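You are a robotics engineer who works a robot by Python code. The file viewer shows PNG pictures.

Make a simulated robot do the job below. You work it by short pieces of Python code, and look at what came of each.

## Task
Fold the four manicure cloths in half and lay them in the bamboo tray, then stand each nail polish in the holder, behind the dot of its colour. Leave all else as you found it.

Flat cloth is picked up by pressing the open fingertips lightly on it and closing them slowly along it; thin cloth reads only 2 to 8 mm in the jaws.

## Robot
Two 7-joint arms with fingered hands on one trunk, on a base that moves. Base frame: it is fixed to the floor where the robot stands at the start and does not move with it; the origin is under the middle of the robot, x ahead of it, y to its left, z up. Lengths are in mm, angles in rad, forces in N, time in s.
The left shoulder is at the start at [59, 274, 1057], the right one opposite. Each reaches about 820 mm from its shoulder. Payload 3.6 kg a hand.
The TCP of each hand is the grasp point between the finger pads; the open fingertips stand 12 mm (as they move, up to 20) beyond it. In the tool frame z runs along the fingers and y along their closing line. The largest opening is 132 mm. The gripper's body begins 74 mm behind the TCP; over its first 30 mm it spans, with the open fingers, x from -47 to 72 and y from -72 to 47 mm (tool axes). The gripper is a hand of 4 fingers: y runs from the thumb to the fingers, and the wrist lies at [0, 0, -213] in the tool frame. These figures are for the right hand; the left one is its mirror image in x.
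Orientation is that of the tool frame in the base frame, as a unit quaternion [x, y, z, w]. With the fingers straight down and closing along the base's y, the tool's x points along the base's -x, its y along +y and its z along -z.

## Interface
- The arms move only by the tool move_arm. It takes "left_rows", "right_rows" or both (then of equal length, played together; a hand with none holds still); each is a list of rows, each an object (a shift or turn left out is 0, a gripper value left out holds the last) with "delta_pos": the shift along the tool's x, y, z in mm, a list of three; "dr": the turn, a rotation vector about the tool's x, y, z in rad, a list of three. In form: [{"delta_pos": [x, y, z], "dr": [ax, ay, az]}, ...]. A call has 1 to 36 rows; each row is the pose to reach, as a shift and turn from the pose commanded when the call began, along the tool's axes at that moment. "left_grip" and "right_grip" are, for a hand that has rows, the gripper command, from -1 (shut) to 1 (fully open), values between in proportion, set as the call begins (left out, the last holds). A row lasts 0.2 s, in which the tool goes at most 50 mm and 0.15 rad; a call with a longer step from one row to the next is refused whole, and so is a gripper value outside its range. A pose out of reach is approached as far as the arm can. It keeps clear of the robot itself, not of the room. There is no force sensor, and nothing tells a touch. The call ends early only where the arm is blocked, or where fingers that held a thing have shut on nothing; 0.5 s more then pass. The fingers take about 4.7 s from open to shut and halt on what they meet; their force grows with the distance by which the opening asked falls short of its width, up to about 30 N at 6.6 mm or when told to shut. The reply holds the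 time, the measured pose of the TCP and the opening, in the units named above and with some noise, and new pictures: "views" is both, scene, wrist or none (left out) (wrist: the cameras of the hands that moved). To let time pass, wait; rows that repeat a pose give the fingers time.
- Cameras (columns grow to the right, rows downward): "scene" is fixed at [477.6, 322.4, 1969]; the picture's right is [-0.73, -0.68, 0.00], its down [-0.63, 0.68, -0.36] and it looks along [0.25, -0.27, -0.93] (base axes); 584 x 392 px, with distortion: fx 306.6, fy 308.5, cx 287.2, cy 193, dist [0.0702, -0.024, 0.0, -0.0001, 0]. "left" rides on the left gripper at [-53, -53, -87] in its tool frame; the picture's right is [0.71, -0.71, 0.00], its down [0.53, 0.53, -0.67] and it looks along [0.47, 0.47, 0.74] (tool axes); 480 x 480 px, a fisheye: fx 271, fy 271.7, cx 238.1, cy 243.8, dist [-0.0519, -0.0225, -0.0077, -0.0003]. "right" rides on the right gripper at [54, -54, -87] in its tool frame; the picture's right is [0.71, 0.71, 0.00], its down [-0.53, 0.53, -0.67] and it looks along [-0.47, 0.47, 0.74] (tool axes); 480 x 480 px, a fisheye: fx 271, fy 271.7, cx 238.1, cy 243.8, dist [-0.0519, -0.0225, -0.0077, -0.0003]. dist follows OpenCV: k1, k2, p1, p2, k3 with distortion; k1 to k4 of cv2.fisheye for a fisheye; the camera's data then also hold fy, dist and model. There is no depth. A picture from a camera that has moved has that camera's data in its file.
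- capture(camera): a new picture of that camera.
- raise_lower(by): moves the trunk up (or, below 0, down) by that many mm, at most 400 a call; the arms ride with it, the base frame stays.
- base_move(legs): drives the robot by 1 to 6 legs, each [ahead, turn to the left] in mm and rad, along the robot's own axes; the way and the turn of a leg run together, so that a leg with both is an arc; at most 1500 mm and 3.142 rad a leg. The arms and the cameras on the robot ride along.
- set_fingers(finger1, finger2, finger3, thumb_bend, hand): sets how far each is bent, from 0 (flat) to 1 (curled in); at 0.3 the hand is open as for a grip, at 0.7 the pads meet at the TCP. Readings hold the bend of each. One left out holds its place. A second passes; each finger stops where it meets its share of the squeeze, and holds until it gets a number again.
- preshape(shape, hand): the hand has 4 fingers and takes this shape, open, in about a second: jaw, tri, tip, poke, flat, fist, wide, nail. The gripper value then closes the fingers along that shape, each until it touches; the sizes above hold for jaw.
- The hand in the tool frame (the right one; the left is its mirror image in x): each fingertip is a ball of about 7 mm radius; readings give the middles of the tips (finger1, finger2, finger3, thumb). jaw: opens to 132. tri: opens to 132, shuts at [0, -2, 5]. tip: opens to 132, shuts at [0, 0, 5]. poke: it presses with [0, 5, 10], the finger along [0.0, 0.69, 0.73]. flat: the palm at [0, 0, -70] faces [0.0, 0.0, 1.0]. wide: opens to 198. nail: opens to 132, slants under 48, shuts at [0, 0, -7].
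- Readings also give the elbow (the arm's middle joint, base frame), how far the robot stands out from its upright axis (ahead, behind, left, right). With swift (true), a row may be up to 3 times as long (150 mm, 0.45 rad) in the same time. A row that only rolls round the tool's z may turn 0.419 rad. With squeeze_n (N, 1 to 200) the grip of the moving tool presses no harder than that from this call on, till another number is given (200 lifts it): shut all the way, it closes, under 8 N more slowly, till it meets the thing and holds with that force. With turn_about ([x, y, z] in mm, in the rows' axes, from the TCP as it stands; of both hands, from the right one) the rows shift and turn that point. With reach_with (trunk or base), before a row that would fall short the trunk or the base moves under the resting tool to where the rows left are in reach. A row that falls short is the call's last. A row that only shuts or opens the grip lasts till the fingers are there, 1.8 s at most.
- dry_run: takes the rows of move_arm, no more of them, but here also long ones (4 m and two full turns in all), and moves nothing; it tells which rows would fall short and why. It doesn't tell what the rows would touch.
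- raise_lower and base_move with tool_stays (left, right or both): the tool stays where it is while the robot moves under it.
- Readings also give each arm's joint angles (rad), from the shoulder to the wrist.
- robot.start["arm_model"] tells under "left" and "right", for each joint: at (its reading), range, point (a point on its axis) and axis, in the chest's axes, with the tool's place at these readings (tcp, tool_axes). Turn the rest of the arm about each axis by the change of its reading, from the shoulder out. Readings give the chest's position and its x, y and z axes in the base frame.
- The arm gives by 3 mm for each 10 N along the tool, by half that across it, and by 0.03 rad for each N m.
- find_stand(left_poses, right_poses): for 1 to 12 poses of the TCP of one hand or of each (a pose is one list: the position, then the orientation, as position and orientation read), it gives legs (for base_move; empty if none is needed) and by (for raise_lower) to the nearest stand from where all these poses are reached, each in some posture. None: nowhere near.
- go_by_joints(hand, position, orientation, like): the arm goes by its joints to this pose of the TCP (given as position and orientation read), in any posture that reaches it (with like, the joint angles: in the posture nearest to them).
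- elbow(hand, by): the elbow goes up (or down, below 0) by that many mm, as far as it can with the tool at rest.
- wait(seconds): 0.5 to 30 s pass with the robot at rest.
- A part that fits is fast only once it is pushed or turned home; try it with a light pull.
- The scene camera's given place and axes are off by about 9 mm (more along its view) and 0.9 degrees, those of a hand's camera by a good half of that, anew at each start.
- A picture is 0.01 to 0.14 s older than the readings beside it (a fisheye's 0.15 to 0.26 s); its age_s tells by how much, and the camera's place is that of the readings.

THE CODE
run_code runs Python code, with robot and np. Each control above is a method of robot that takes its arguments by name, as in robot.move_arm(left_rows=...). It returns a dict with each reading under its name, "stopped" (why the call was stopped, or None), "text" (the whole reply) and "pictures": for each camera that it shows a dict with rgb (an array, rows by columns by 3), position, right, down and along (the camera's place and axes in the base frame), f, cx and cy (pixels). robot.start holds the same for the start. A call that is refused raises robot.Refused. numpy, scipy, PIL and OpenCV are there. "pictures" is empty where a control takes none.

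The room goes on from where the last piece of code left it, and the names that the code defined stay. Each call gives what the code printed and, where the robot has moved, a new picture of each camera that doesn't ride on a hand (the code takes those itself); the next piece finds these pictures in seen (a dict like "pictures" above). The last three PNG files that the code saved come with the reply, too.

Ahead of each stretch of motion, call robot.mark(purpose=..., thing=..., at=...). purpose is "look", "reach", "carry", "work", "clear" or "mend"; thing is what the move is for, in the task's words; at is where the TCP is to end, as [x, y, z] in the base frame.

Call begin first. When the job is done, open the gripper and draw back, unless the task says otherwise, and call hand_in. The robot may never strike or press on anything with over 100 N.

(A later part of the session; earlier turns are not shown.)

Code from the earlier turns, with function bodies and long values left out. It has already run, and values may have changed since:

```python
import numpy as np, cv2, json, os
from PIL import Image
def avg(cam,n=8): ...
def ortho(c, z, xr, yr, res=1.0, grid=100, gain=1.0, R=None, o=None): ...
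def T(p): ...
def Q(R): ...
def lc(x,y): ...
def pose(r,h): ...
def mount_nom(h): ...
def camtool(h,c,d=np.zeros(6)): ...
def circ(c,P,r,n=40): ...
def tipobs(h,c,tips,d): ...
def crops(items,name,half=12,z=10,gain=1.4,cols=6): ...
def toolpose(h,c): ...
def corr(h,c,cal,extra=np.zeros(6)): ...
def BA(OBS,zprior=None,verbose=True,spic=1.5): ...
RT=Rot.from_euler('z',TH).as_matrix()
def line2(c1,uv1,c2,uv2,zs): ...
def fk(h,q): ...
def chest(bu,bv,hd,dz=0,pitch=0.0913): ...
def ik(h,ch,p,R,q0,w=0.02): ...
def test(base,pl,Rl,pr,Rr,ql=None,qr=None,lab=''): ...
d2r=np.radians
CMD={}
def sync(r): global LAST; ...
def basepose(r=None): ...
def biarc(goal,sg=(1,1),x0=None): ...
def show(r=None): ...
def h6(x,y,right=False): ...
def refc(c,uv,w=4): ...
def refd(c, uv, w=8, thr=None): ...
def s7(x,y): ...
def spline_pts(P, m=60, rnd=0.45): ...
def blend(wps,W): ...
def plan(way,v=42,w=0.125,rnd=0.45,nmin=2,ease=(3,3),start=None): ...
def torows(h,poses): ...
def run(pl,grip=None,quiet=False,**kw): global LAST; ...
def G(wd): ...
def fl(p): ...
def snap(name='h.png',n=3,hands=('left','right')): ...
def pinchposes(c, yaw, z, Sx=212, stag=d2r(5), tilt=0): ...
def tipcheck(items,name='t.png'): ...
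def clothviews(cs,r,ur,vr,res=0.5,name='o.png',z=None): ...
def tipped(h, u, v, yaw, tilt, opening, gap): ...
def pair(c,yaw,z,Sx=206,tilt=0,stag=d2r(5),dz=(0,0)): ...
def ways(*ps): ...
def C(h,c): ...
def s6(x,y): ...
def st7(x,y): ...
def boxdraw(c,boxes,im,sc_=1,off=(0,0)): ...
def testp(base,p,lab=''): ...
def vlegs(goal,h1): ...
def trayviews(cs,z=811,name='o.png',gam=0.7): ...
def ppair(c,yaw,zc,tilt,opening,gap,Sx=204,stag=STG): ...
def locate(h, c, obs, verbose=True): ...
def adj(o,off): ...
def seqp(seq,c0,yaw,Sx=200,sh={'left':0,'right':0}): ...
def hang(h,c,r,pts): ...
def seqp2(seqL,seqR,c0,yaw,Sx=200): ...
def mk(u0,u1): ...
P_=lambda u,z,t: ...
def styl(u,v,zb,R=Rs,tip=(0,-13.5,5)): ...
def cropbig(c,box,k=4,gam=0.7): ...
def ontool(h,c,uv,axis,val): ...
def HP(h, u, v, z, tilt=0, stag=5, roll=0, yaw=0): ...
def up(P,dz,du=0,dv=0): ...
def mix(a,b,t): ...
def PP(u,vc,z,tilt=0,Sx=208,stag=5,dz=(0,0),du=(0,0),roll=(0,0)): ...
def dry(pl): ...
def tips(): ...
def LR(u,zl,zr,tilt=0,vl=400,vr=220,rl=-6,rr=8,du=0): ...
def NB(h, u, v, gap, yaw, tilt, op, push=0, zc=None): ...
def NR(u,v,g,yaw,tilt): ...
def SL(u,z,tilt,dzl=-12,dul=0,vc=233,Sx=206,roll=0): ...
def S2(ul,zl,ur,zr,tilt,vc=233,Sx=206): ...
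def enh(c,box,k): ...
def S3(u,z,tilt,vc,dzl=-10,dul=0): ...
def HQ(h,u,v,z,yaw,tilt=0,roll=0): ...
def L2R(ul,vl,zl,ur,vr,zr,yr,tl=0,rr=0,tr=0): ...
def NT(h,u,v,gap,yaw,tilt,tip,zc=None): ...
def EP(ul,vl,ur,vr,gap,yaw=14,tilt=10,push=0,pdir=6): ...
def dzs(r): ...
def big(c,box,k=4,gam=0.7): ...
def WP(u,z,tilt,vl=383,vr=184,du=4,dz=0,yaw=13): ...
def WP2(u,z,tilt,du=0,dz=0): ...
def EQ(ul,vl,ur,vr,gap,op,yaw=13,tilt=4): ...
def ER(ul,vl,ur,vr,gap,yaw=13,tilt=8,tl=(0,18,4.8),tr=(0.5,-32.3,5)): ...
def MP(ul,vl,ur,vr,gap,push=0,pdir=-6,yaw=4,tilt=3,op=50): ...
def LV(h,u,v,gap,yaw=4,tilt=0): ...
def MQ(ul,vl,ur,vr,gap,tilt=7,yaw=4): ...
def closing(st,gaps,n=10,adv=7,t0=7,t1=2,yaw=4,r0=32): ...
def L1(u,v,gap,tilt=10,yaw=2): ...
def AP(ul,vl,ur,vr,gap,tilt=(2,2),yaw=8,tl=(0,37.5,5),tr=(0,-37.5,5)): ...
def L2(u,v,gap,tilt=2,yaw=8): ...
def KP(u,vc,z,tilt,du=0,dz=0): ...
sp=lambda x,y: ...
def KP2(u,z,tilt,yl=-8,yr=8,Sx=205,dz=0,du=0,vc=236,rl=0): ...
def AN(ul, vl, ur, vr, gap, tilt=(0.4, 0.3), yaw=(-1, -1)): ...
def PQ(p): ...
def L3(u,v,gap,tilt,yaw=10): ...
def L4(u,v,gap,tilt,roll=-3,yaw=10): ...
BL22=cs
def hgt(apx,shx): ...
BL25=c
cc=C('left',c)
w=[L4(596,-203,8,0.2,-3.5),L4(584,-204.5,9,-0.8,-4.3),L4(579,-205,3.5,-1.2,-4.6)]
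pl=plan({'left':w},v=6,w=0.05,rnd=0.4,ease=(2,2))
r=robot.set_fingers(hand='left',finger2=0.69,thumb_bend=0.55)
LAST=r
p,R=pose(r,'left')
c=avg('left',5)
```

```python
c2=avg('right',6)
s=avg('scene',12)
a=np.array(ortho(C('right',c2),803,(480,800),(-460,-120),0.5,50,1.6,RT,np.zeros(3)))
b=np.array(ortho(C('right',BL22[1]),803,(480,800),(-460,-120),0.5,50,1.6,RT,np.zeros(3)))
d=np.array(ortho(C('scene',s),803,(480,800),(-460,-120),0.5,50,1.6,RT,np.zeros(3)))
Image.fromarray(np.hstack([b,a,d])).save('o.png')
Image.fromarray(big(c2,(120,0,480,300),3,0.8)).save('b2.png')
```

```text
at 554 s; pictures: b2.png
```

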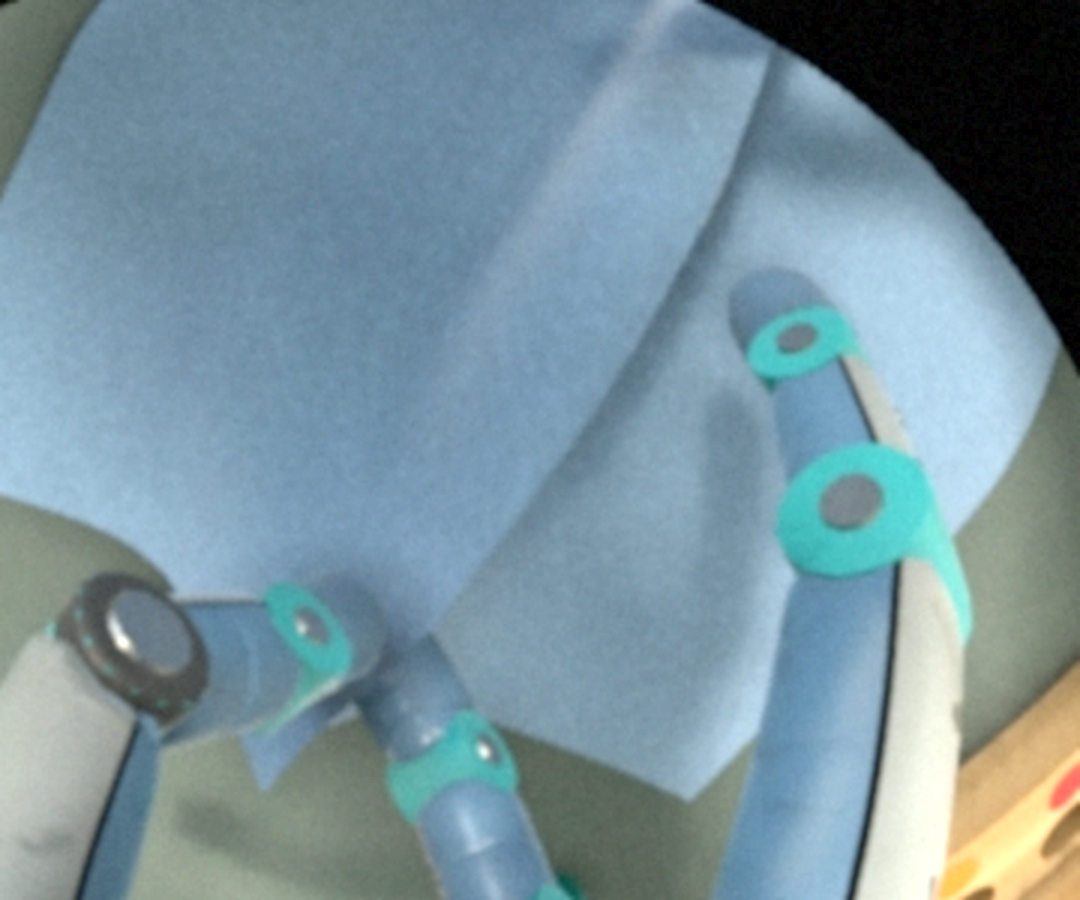

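View /tmp/o.png

```text
The path /tmp/o.png does not exist. Please provide a valid path.
```

```python
Image.fromarray(np.hstack([b,a,d])).save('o2.png')
```

```text
at 554 s; pictures: none, as the robot has not moved
```

```python
Image.fromarray(np.hstack([b,a])).save('o3.png');Image.fromarray(d).save('o4.png')
```

```text
at 554 s; pictures: o3.png, o4.png
```

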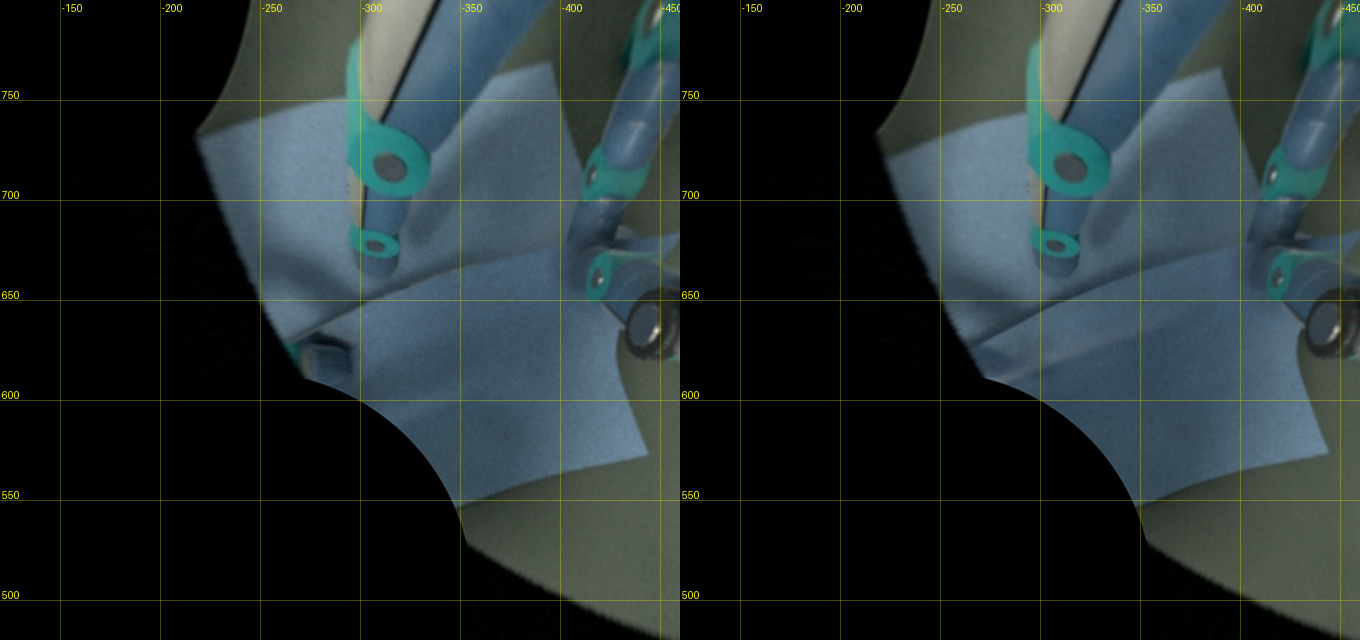

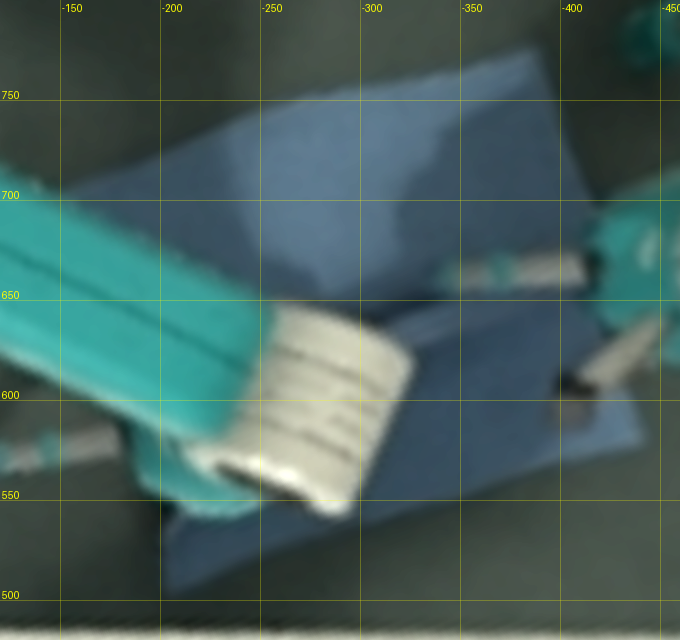

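```python
tg=L4(581,-204.7,-3.0,0.6,-5.4)
pl=plan({'left':[L4(580,-205,1.5,0.2,-5.2),tg]},v=3.5,w=0.05,rnd=0.3,ease=(1,2))
if dry(pl):
    robot.mark(purpose='reach',thing='blue manicure cloth',at=tg[0].tolist())
    r=run(pl,quiet=True);print(dzs(r),r['left_bend'],r['left_fingertips'])
    p,R=pose(r,'left')
    for i in range(4): print(i,T(p+R@r['left_fingertips'][i]))
    avg('left',2)
    c=avg('left',5);BL28=c
    clothviews([('left',c)],LAST,(480,780),(-460,-120),0.5,'o.png')
    Image.fromarray(big(c,(130,130,400,400),4)).save('b.png')
```

```text
dry 3 ok
  note: ["left joints allow a turn about the tool's z of: [5.061, -0.873]"]
{'left': 2.07, 'right': 0.45} [0.0, 0.7, 0.08, 0.55] [[-99.2, 0.3, -12.3], [-1.0, 7.7, 5.2], [94.8, -0.1, -8.9], [-0.3, -30.8, 5.0]]
0 [ 571.3 -104.   818.8]
1 [ 581.6 -203.1  810.1]
2 [ 606.  -294.4  832.7]
3 [ 619.6 -197.   810.4]
at 554 s; pictures: scene, o.png, b.png
```

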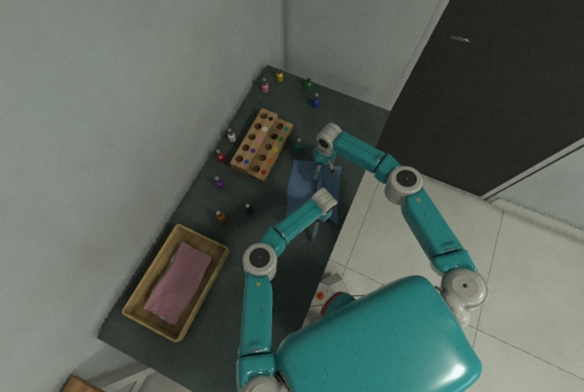

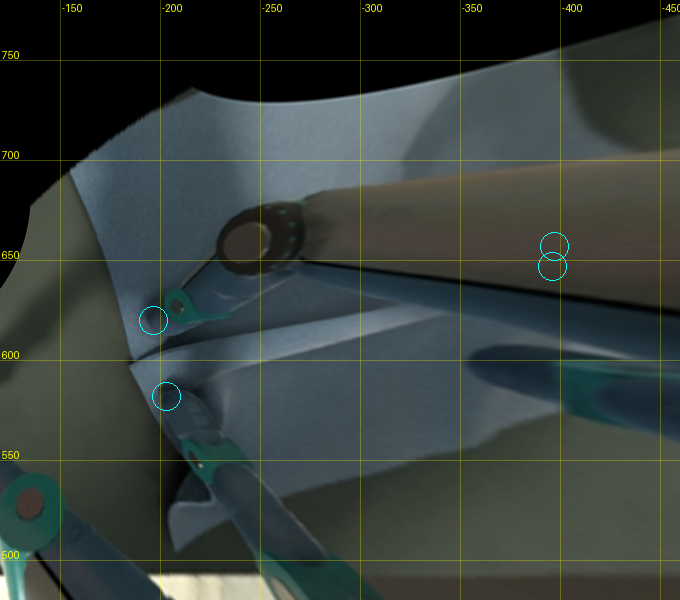

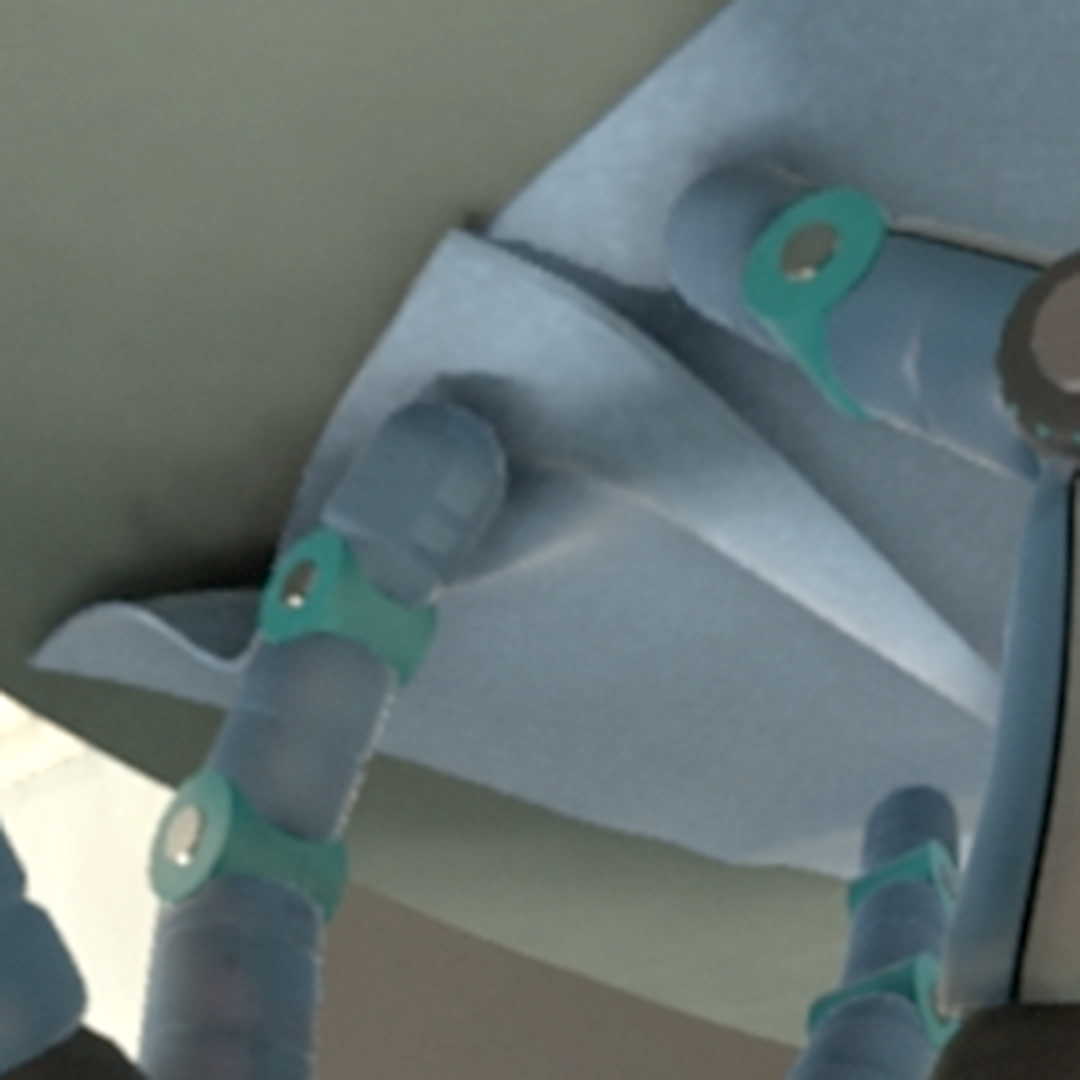

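```python
robot.mark(purpose='work',thing='blue manicure cloth',at=CMD['left'][0].tolist())
r=robot.set_fingers(hand='left',thumb_bend=0.64);LAST=r
print(dzs(r),r['left_bend'],r['left_fingertips'])
p,R=pose(r,'left')
for i in (1,3): print(i,T(p+R@r['left_fingertips'][i]))
avg('left',2)
c=avg('left',5);BL29=c
clothviews([('left',c)],LAST,(480,780),(-460,-120),0.5,'o.png')
Image.fromarray(big(c,(130,130,400,400),4)).save('b.png')
```

```text
{'left': 2.97, 'right': 0.25} [0.0, 0.69, 0.08, 0.63] [[-99.2, 0.3, -12.3], [-0.1, 8.8, 5.6], [94.8, -0.1, -8.9], [-0.6, -20.5, 6.0]]
1 [ 583.2 -204.1  810.6]
3 [ 611.9 -198.3  810.4]
at 555 s; pictures: scene, o.png, b.png
```

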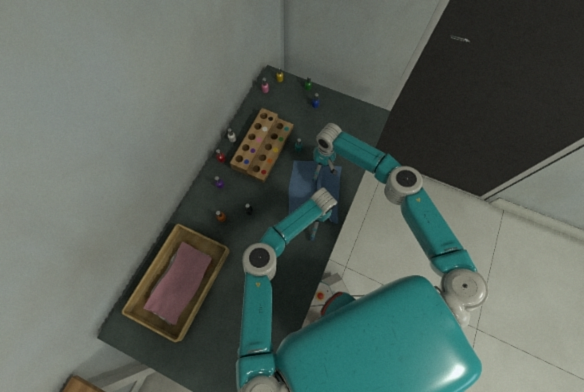

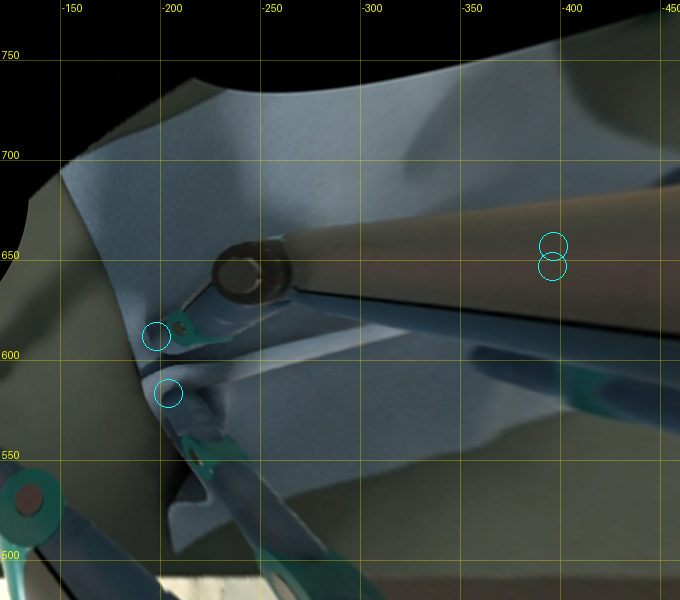

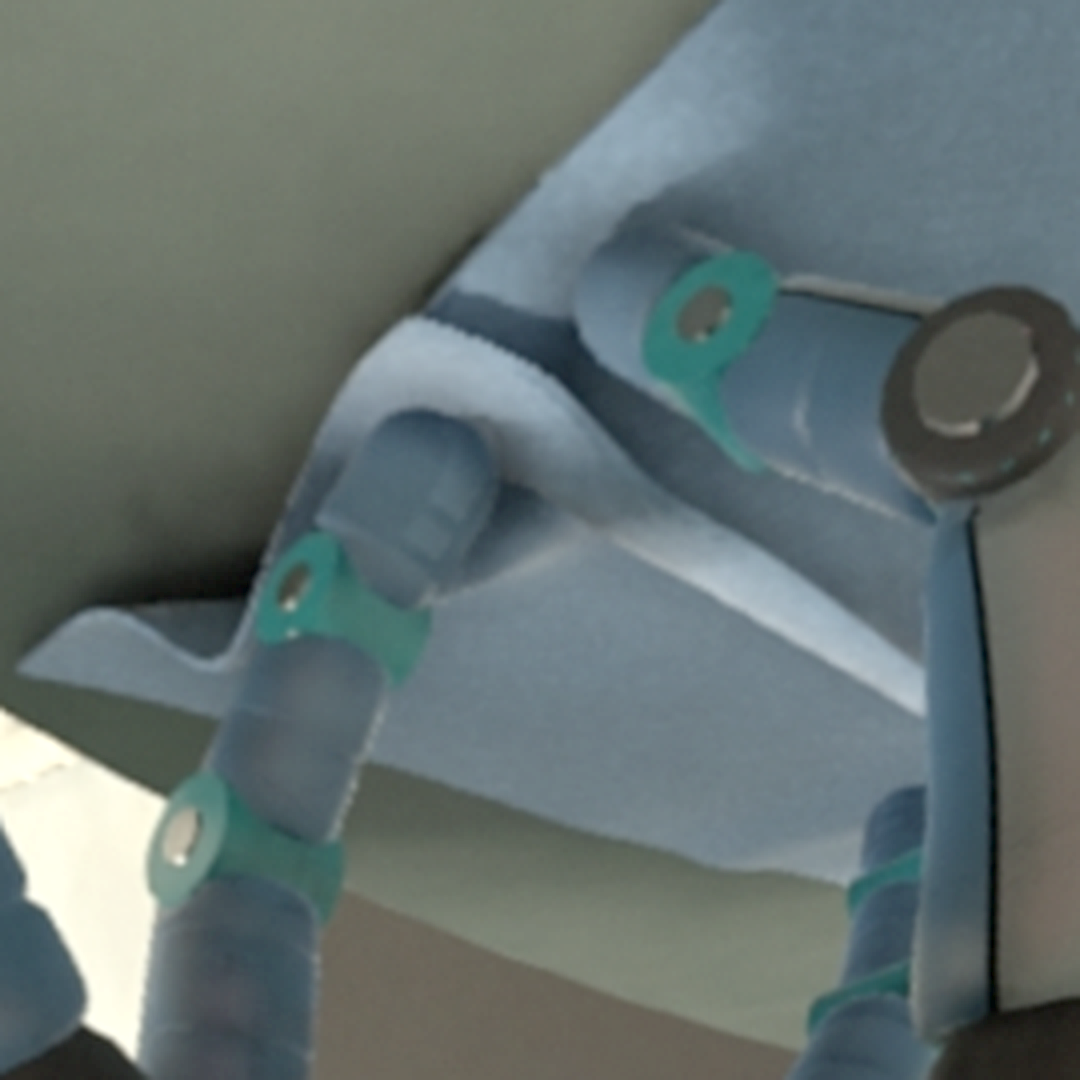

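```python
c=avg('left',12);BL29=c
Image.fromarray(np.hstack([big(BL28,(180,160,330,310),5,0.7),big(c,(180,160,330,310),5,0.7)])).save('b.png')
clothviews([('left',BL28),('left',c)],LAST,(540,650),(-270,-160),0.16,'o.png')
```

```text
at 555 s; pictures: b.png, o.png
```

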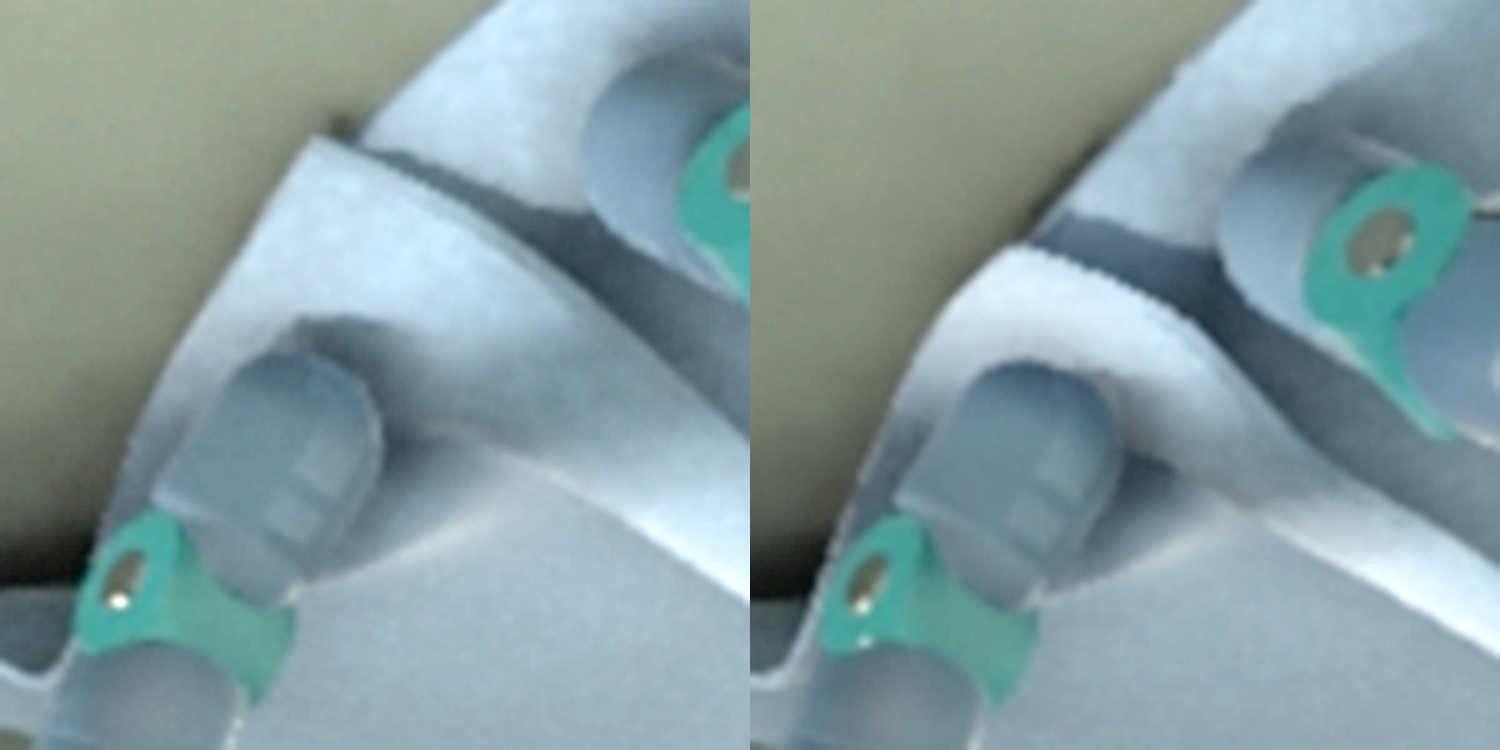

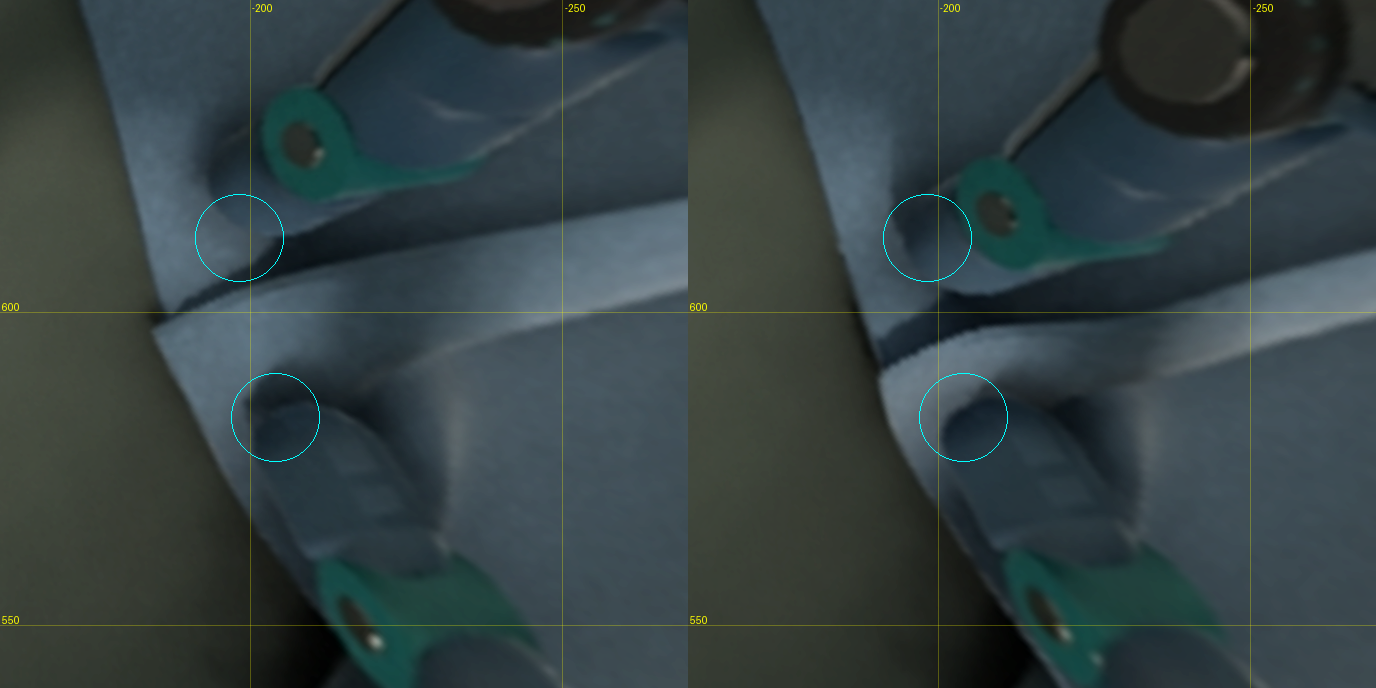

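```python
r=robot.set_fingers(hand='left',thumb_bend=0.72);LAST=r
print(dzs(r),r['left_bend'],r['left_fingertips'])
p,R=pose(r,'left')
for i in (1,3): print(i,T(p+R@r['left_fingertips'][i]))
avg('left',2)
c=avg('left',10);BL30=c
clothviews([('left',c)],LAST,(480,780),(-460,-120),0.5,'o.png')
Image.fromarray(big(c,(170,150,340,320),6)).save('b.png')
```

```text
{'left': 2.77, 'right': 0.25} [0.0, 0.68, 0.08, 0.69] [[-99.2, 0.3, -12.3], [0.4, 9.9, 5.9], [94.8, -0.1, -8.9], [-0.1, -7.9, 5.5]]
1 [ 582.1 -205.1  810.2]
3 [ 599.5 -201.3  810.7]
at 557 s; pictures: scene, o.png, b.png
```

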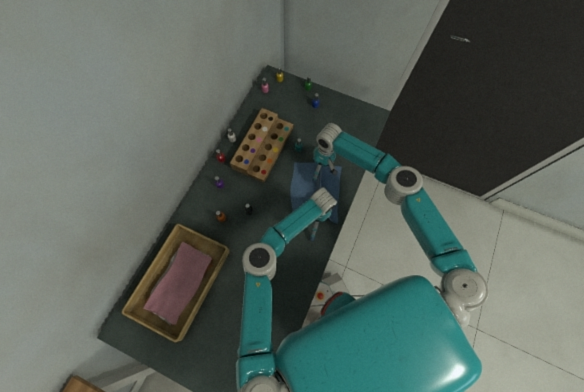

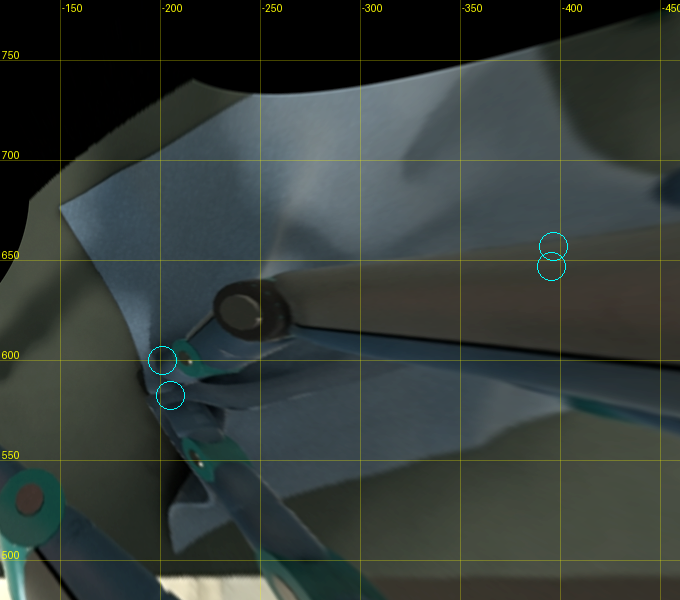

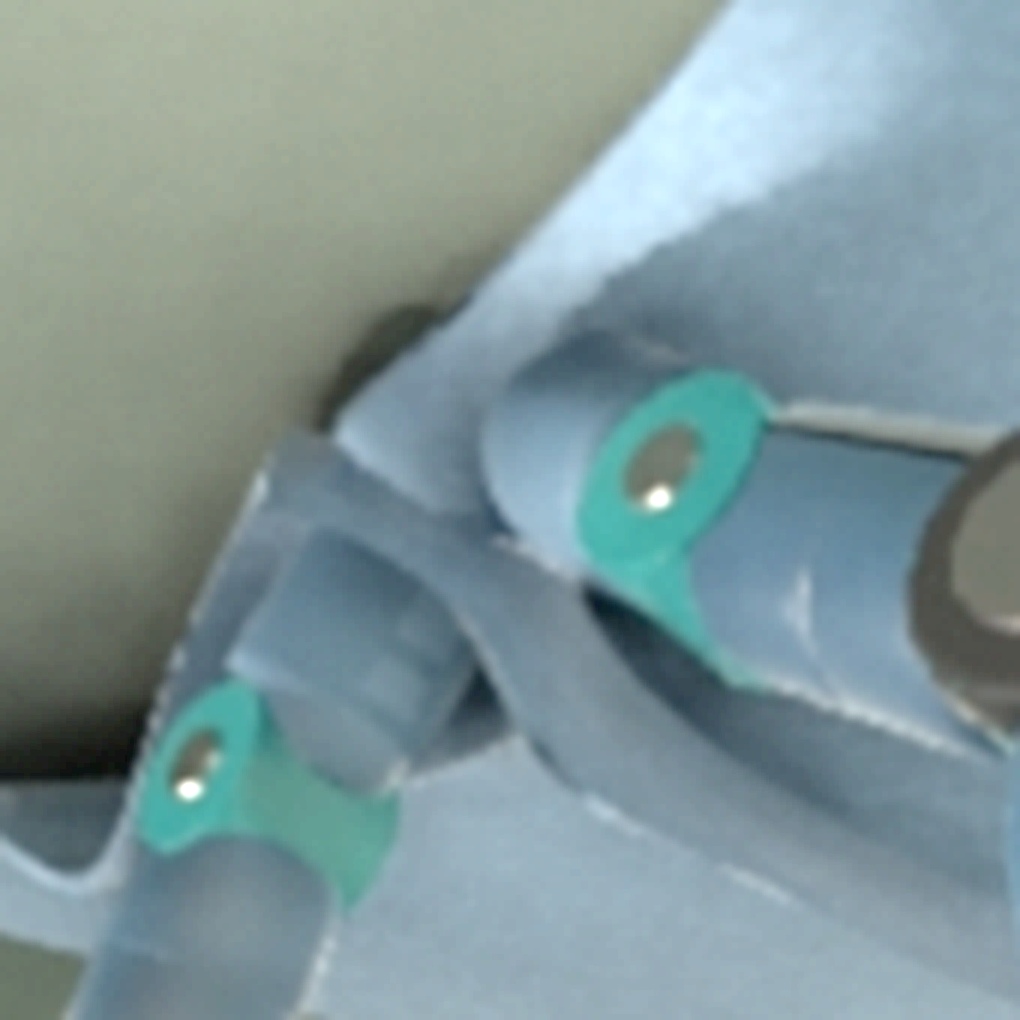

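```python
w=[L4(581.5,-204.7,8,0.6,-5.0),L4(587,-204.5,32,0.6,-3.5)]
pl=plan({'left':w},v=7,w=0.05,rnd=0.4,ease=(2,2))
if dry(pl):
    robot.mark(purpose='work',thing='blue manicure cloth',at=w[-1][0].tolist())
    r=run(pl,grip={'left':-1},squeeze_n=14)
    avg('left',2)
    cs=snap('h.png',4);BL31=cs
    Image.fromarray(big(cs[0],(170,150,340,320),6)).save('b.png')
```

```text
dry 7 ok
t 559.9 stopped None base [320.4 181.1 -40.3] chest z 1140.4 0.0297
  left [ 596.3 -202.   848.4] cmd-meas [ 0.4  0.1 -0. ] z [0.012, -0.059, -0.998] yaw -169.6 w 0.0 bend [0.22, 0.68, 0.17, 0.69] tips [[-81.1, 0.3, 1.4], [0.5, 5.3, 7.9], [85.2, -0.2, -0.3], [0.1, -7.5, 4.1]] q [1.52, -0.02, -1.35, 0.97, -1.73, 1.39, 2.15] elb [ 676.8   85.4 1103.9]
  right [ 649.9 -396.9  846.4] cmd-meas [ 0.1  0.1 -0.3] z [0.007, 0.0, -1.0] yaw -1.0 w 0.0 bend [0.28, 0.68, 0.27, 0.7] tips [[75.3, -0.3, 3.7], [-0.2, 7.0, 7.0], [-74.3, -0.6, 4.2], [0.4, -3.1, 4.8]] q [1.38, 0.5, -1.29, 0.69, 1.52, -1.41, -0.23] elb [ 378.8 -299.1 1108.1]
  note: ["left joints allow a turn about the tool's z of: [5.061, -0.873]"]
at 560 s; pictures: scene, h.png, b.png
```

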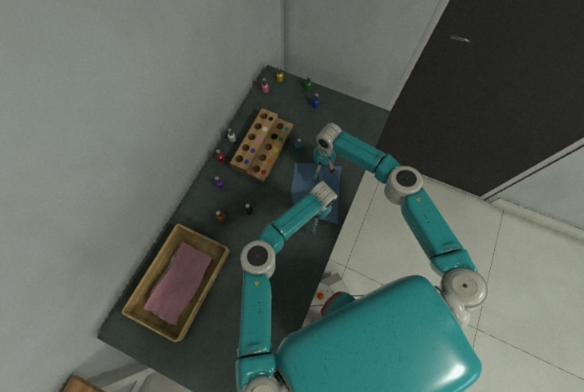

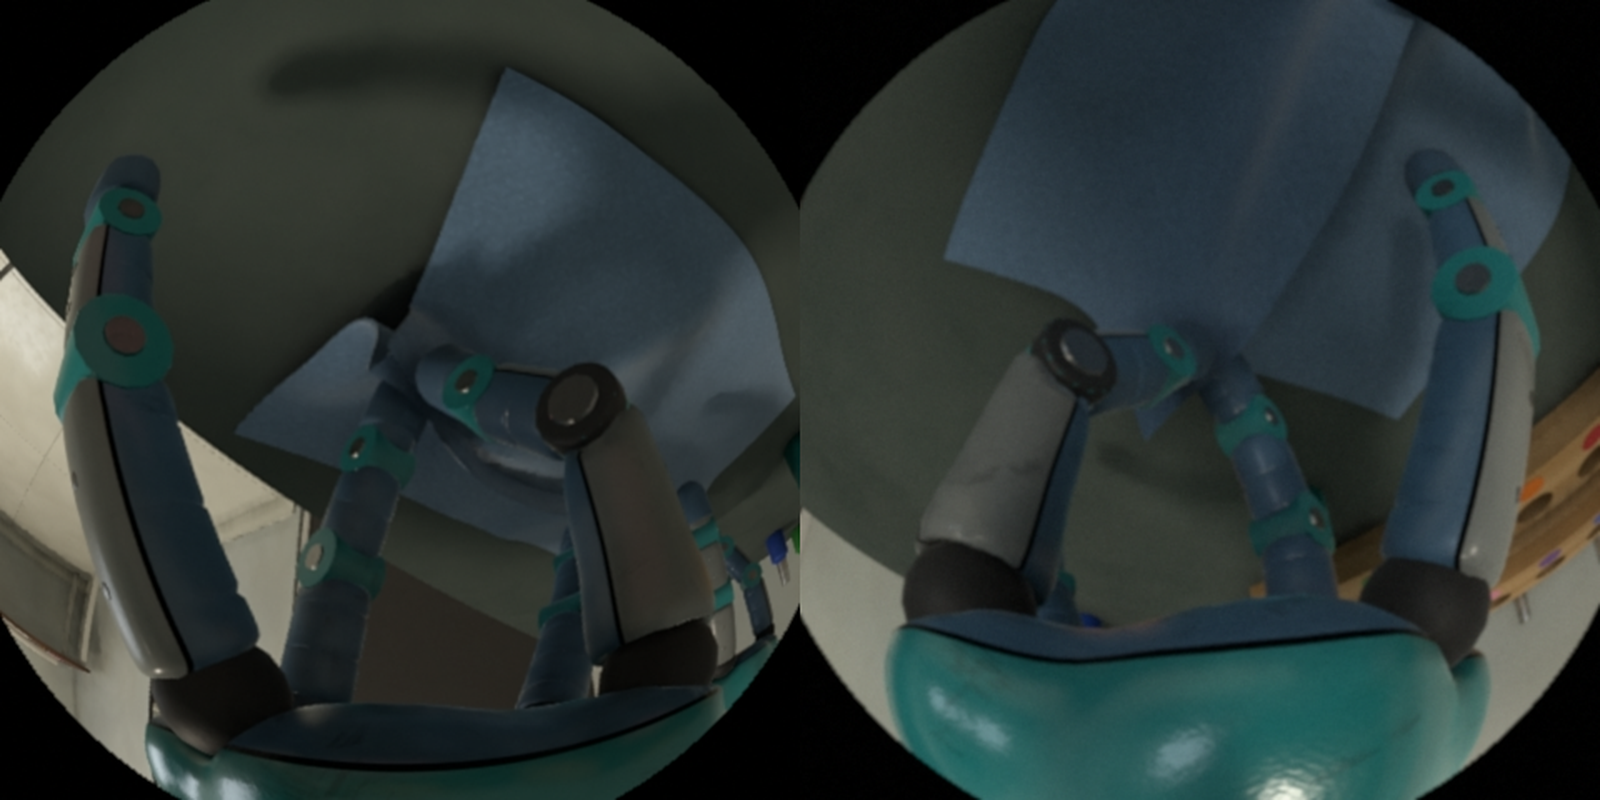

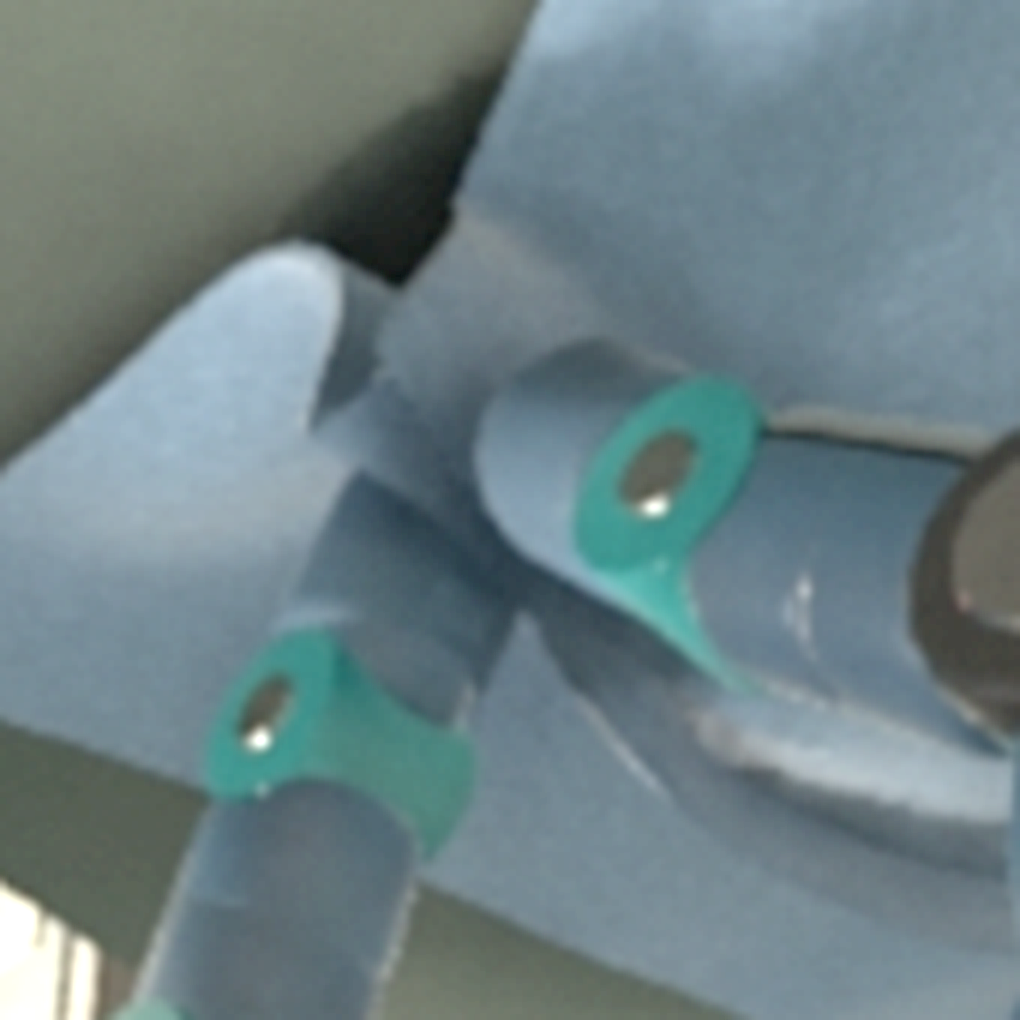

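```python
def PY(uc,vc,z,yaw,tilt,Sx=203,st=(6,6),roll=(0,0),dz=(0,0)):
    d=np.array([-np.sin(d2r(yaw)),np.cos(d2r(yaw))])*Sx/2
    return {'left':HP('left',uc+d[0],vc+d[1],z+dz[0],tilt,st[0],roll[0],yaw),'right':HP('right',uc-d[0],vc-d[1],z+dz[1],tilt,st[1],roll[1],yaw)}
W=[PY(624,-297,900,15,0.5,203,(-5,-14),(-3,0)),PY(640,-268,972,5,3,204,(-2,-7),(-2,0)),PY(688,-175,1010,-24,7,204,(3,2)),PY(724,-95,1012,-45,10,204)]
pl=plan(ways(*W),v=24,w=0.10,rnd=0.5)
ok=dry(pl)
print([round(float(np.linalg.norm(a[0]-b[0])),1) for a,b in zip(pl['left'],pl['right'])])
if ok:
    robot.mark(purpose='carry',thing='blue manicure cloth',at=W[-1]['left'][0].tolist())
    r=run(pl)
    avg('left',2)
    cs=snap('h.png',3);BL32=cs
```

```text
dry 18 ok
[202.2, 202.4, 202.7, 202.6, 202.7, 202.3, 200.8, 199.1, 197.9, 197.5, 197.9, 198.7, 199.6, 200.4, 200.6, 201.6, 203.1, 204.0]
t 564.0 stopped None base [320.4 181.1 -40.3] chest z 1139.9 0.0297
  left [ 796.3  -22.5 1010.4] cmd-meas [-0.2 -0.4  1.6] z [0.118, -0.12, -0.986] yaw 140.9 w 0.0 bend [0.28, 0.68, 0.28, 0.69] tips [[-75.1, -0.1, 3.7], [0.5, 5.3, 7.9], [74.9, 0.3, 3.8], [0.1, -7.5, 4.1]] q [1.51, 0.86, -1.14, 1.74, -1.62, 1.6, 1.21] elb [ 836.2  284.4 1187.7]
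  right [ 651.5 -166.9 1011.4] cmd-meas [ 0.4 -0.3  0.6] z [0.126, -0.12, -0.985] yaw -39.1 w 0.0 bend [0.28, 0.68, 0.27, 0.7] tips [[75.3, -0.3, 3.7], [-0.2, 7.0, 7.0], [-74.3, -0.6, 4.2], [0.5, -1.8, 4.0]] q [1.66, 0.58, -1.24, 1.61, 1.54, -1.6, 1.35] elb [ 381.7 -297.  1205.9]
  note: ["left joints allow a turn about the tool's z of: [4.189, -1.745]", "right joints allow a turn about the tool's z of: [1.571, -4.363]"]
at 565 s; pictures: scene, h.png
```

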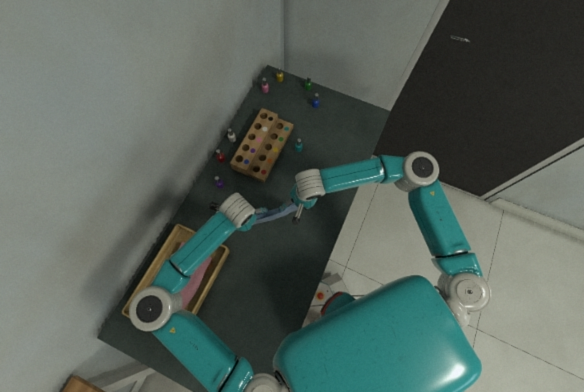

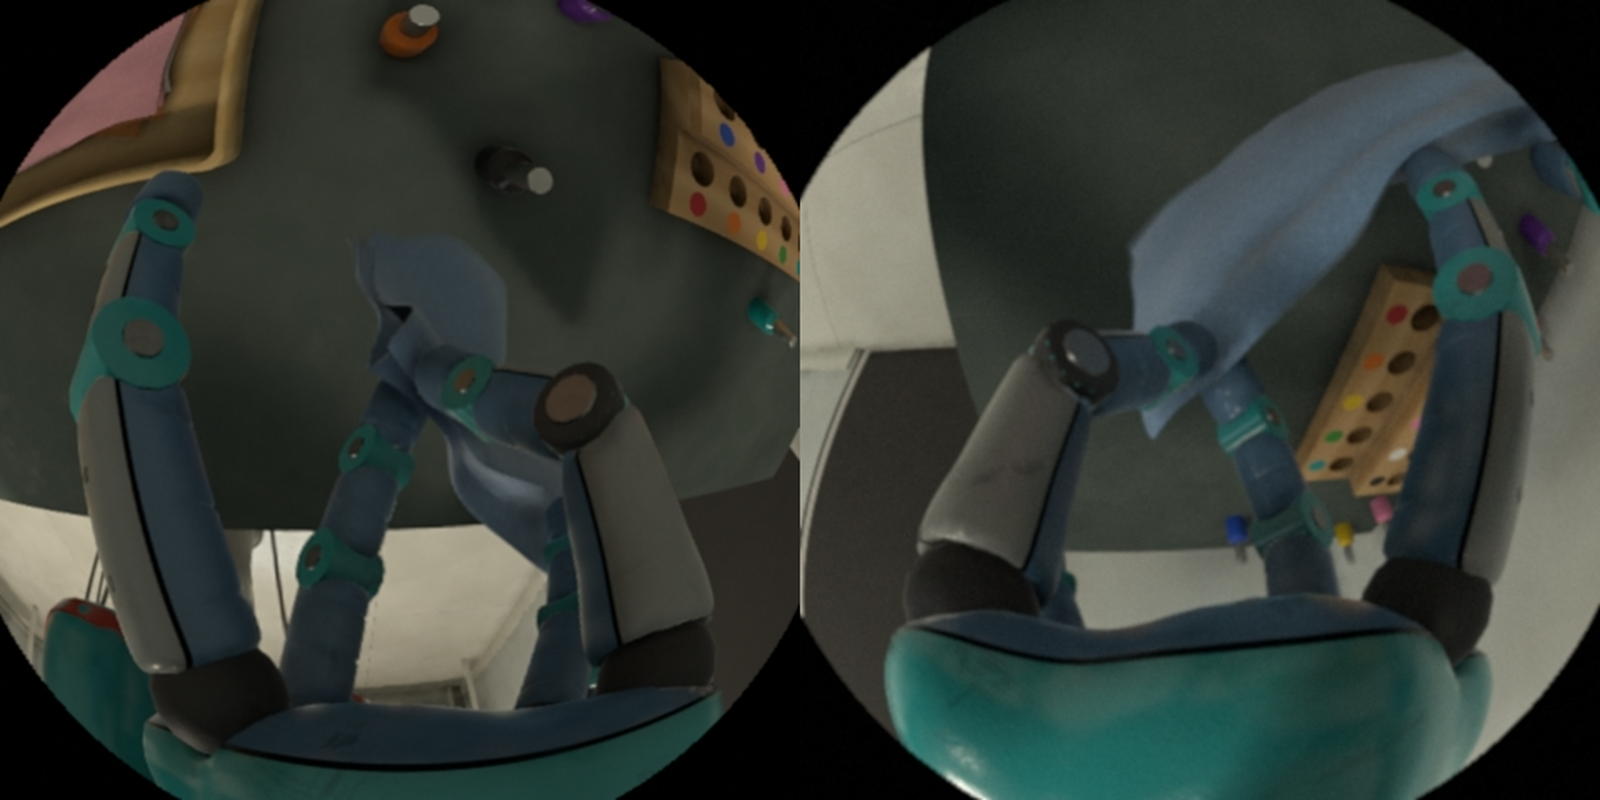

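```python
robot.mark(purpose='carry',thing='blue manicure cloth',at=PP(780,236,1012,10,203,6)['left'][0].tolist())
r=robot.base_move(legs=[[0.0,0.78]]);sync(r);show()
avg('left',2)
cs=snap('h.png',4);BL33=cs
trayviews([('left',cs[0])],822,'o.png')
```

```text
t 568.0 stopped None base [318.3 135.3   4.8] chest z 1140.0 0.0298
  left [ 796.5  333.  1011.8] cmd-meas [0. 0. 0.] z [0.168, -0.0, -0.986] yaw -173.7 w 0.0 bend [0.28, 0.68, 0.28, 0.69] tips [[-75.1, -0.1, 3.7], [0.5, 5.3, 7.9], [74.9, 0.3, 3.8], [0.1, -7.5, 4.1]] q [1.51, 0.87, -1.14, 1.75, -1.61, 1.6, 1.22] elb [ 609.1  577.9 1189.1]
  right [ 796.6  128.5 1012.5] cmd-meas [0. 0. 0.] z [0.175, 0.004, -0.985] yaw 5.9 w 0.0 bend [0.28, 0.68, 0.27, 0.7] tips [[75.3, -0.3, 3.7], [-0.2, 7.0, 7.0], [-74.3, -0.6, 4.2], [0.5, -1.8, 4.0]] q [1.66, 0.57, -1.24, 1.61, 1.54, -1.6, 1.35] elb [ 697.2 -154.2 1206. ]
at 569 s; pictures: scene, h.png, o.png
```

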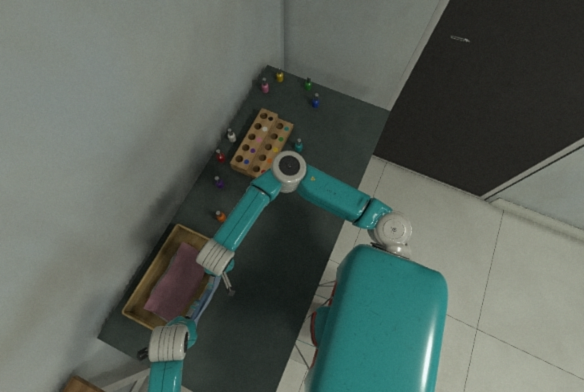

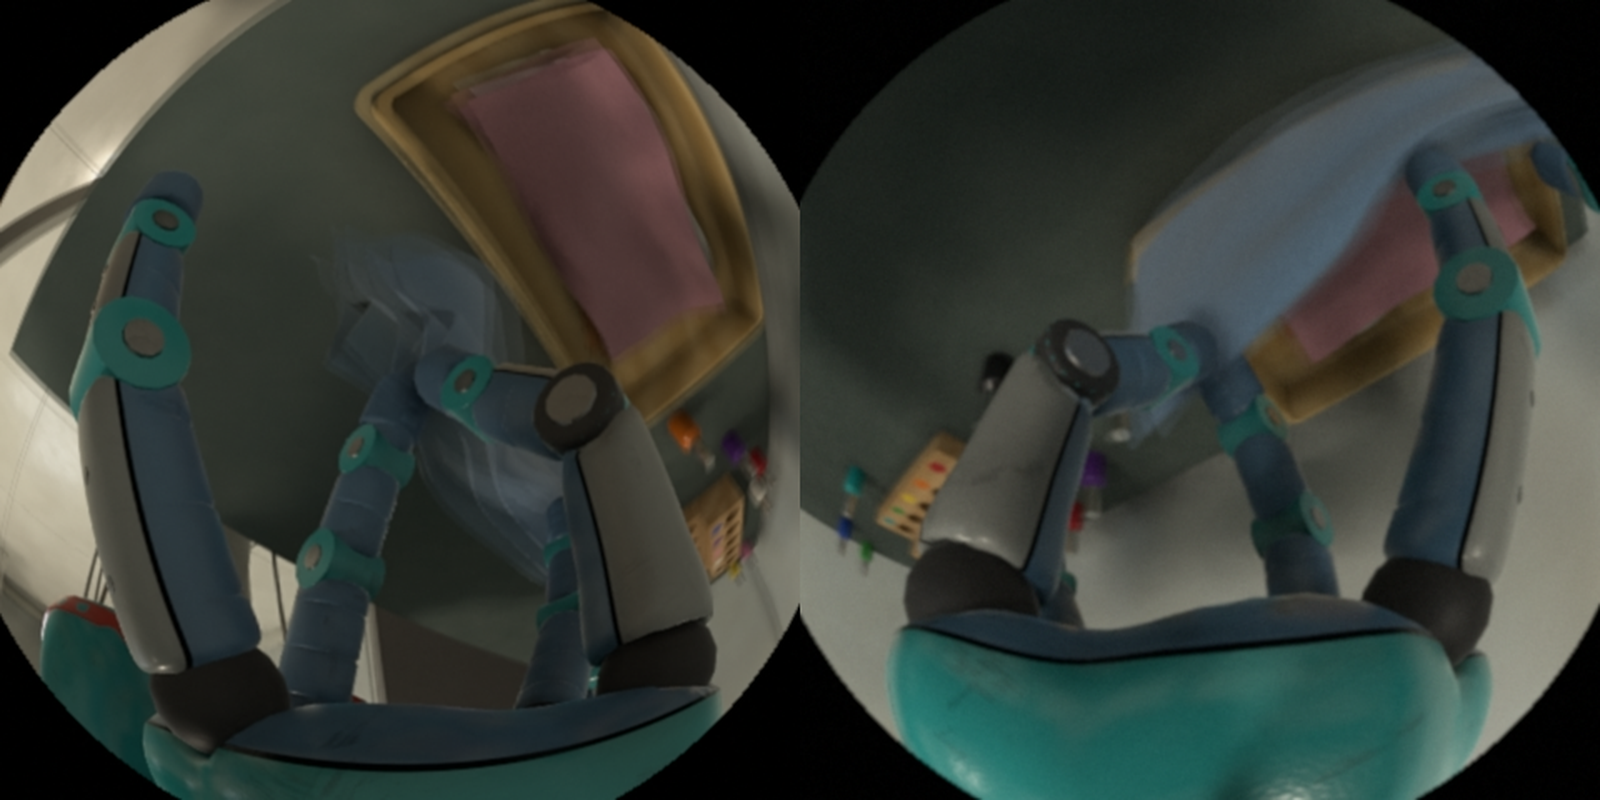

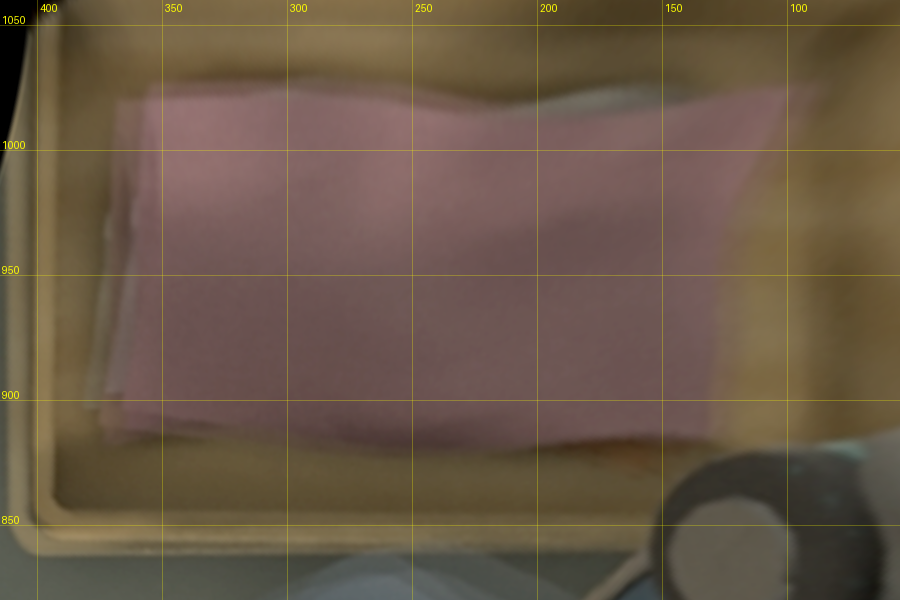

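```python
cs=snap('h.png',5);BL34=cs
im=[np.array(ortho(C(h,c),849,(790,1090),(20,440),0.5,50,1.3,RT,np.zeros(3))) for h,c in(('left',cs[0]),('right',cs[1]))]
Image.fromarray(np.vstack(im)).save('o.png')
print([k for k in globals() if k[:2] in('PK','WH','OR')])
```

```text
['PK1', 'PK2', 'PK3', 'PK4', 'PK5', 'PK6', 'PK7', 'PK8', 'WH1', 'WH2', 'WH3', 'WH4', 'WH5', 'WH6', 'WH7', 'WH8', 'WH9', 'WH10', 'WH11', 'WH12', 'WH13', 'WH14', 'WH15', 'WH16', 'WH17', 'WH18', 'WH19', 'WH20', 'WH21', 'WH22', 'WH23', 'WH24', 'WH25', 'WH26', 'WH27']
at 570 s; pictures: h.png, o.png
```

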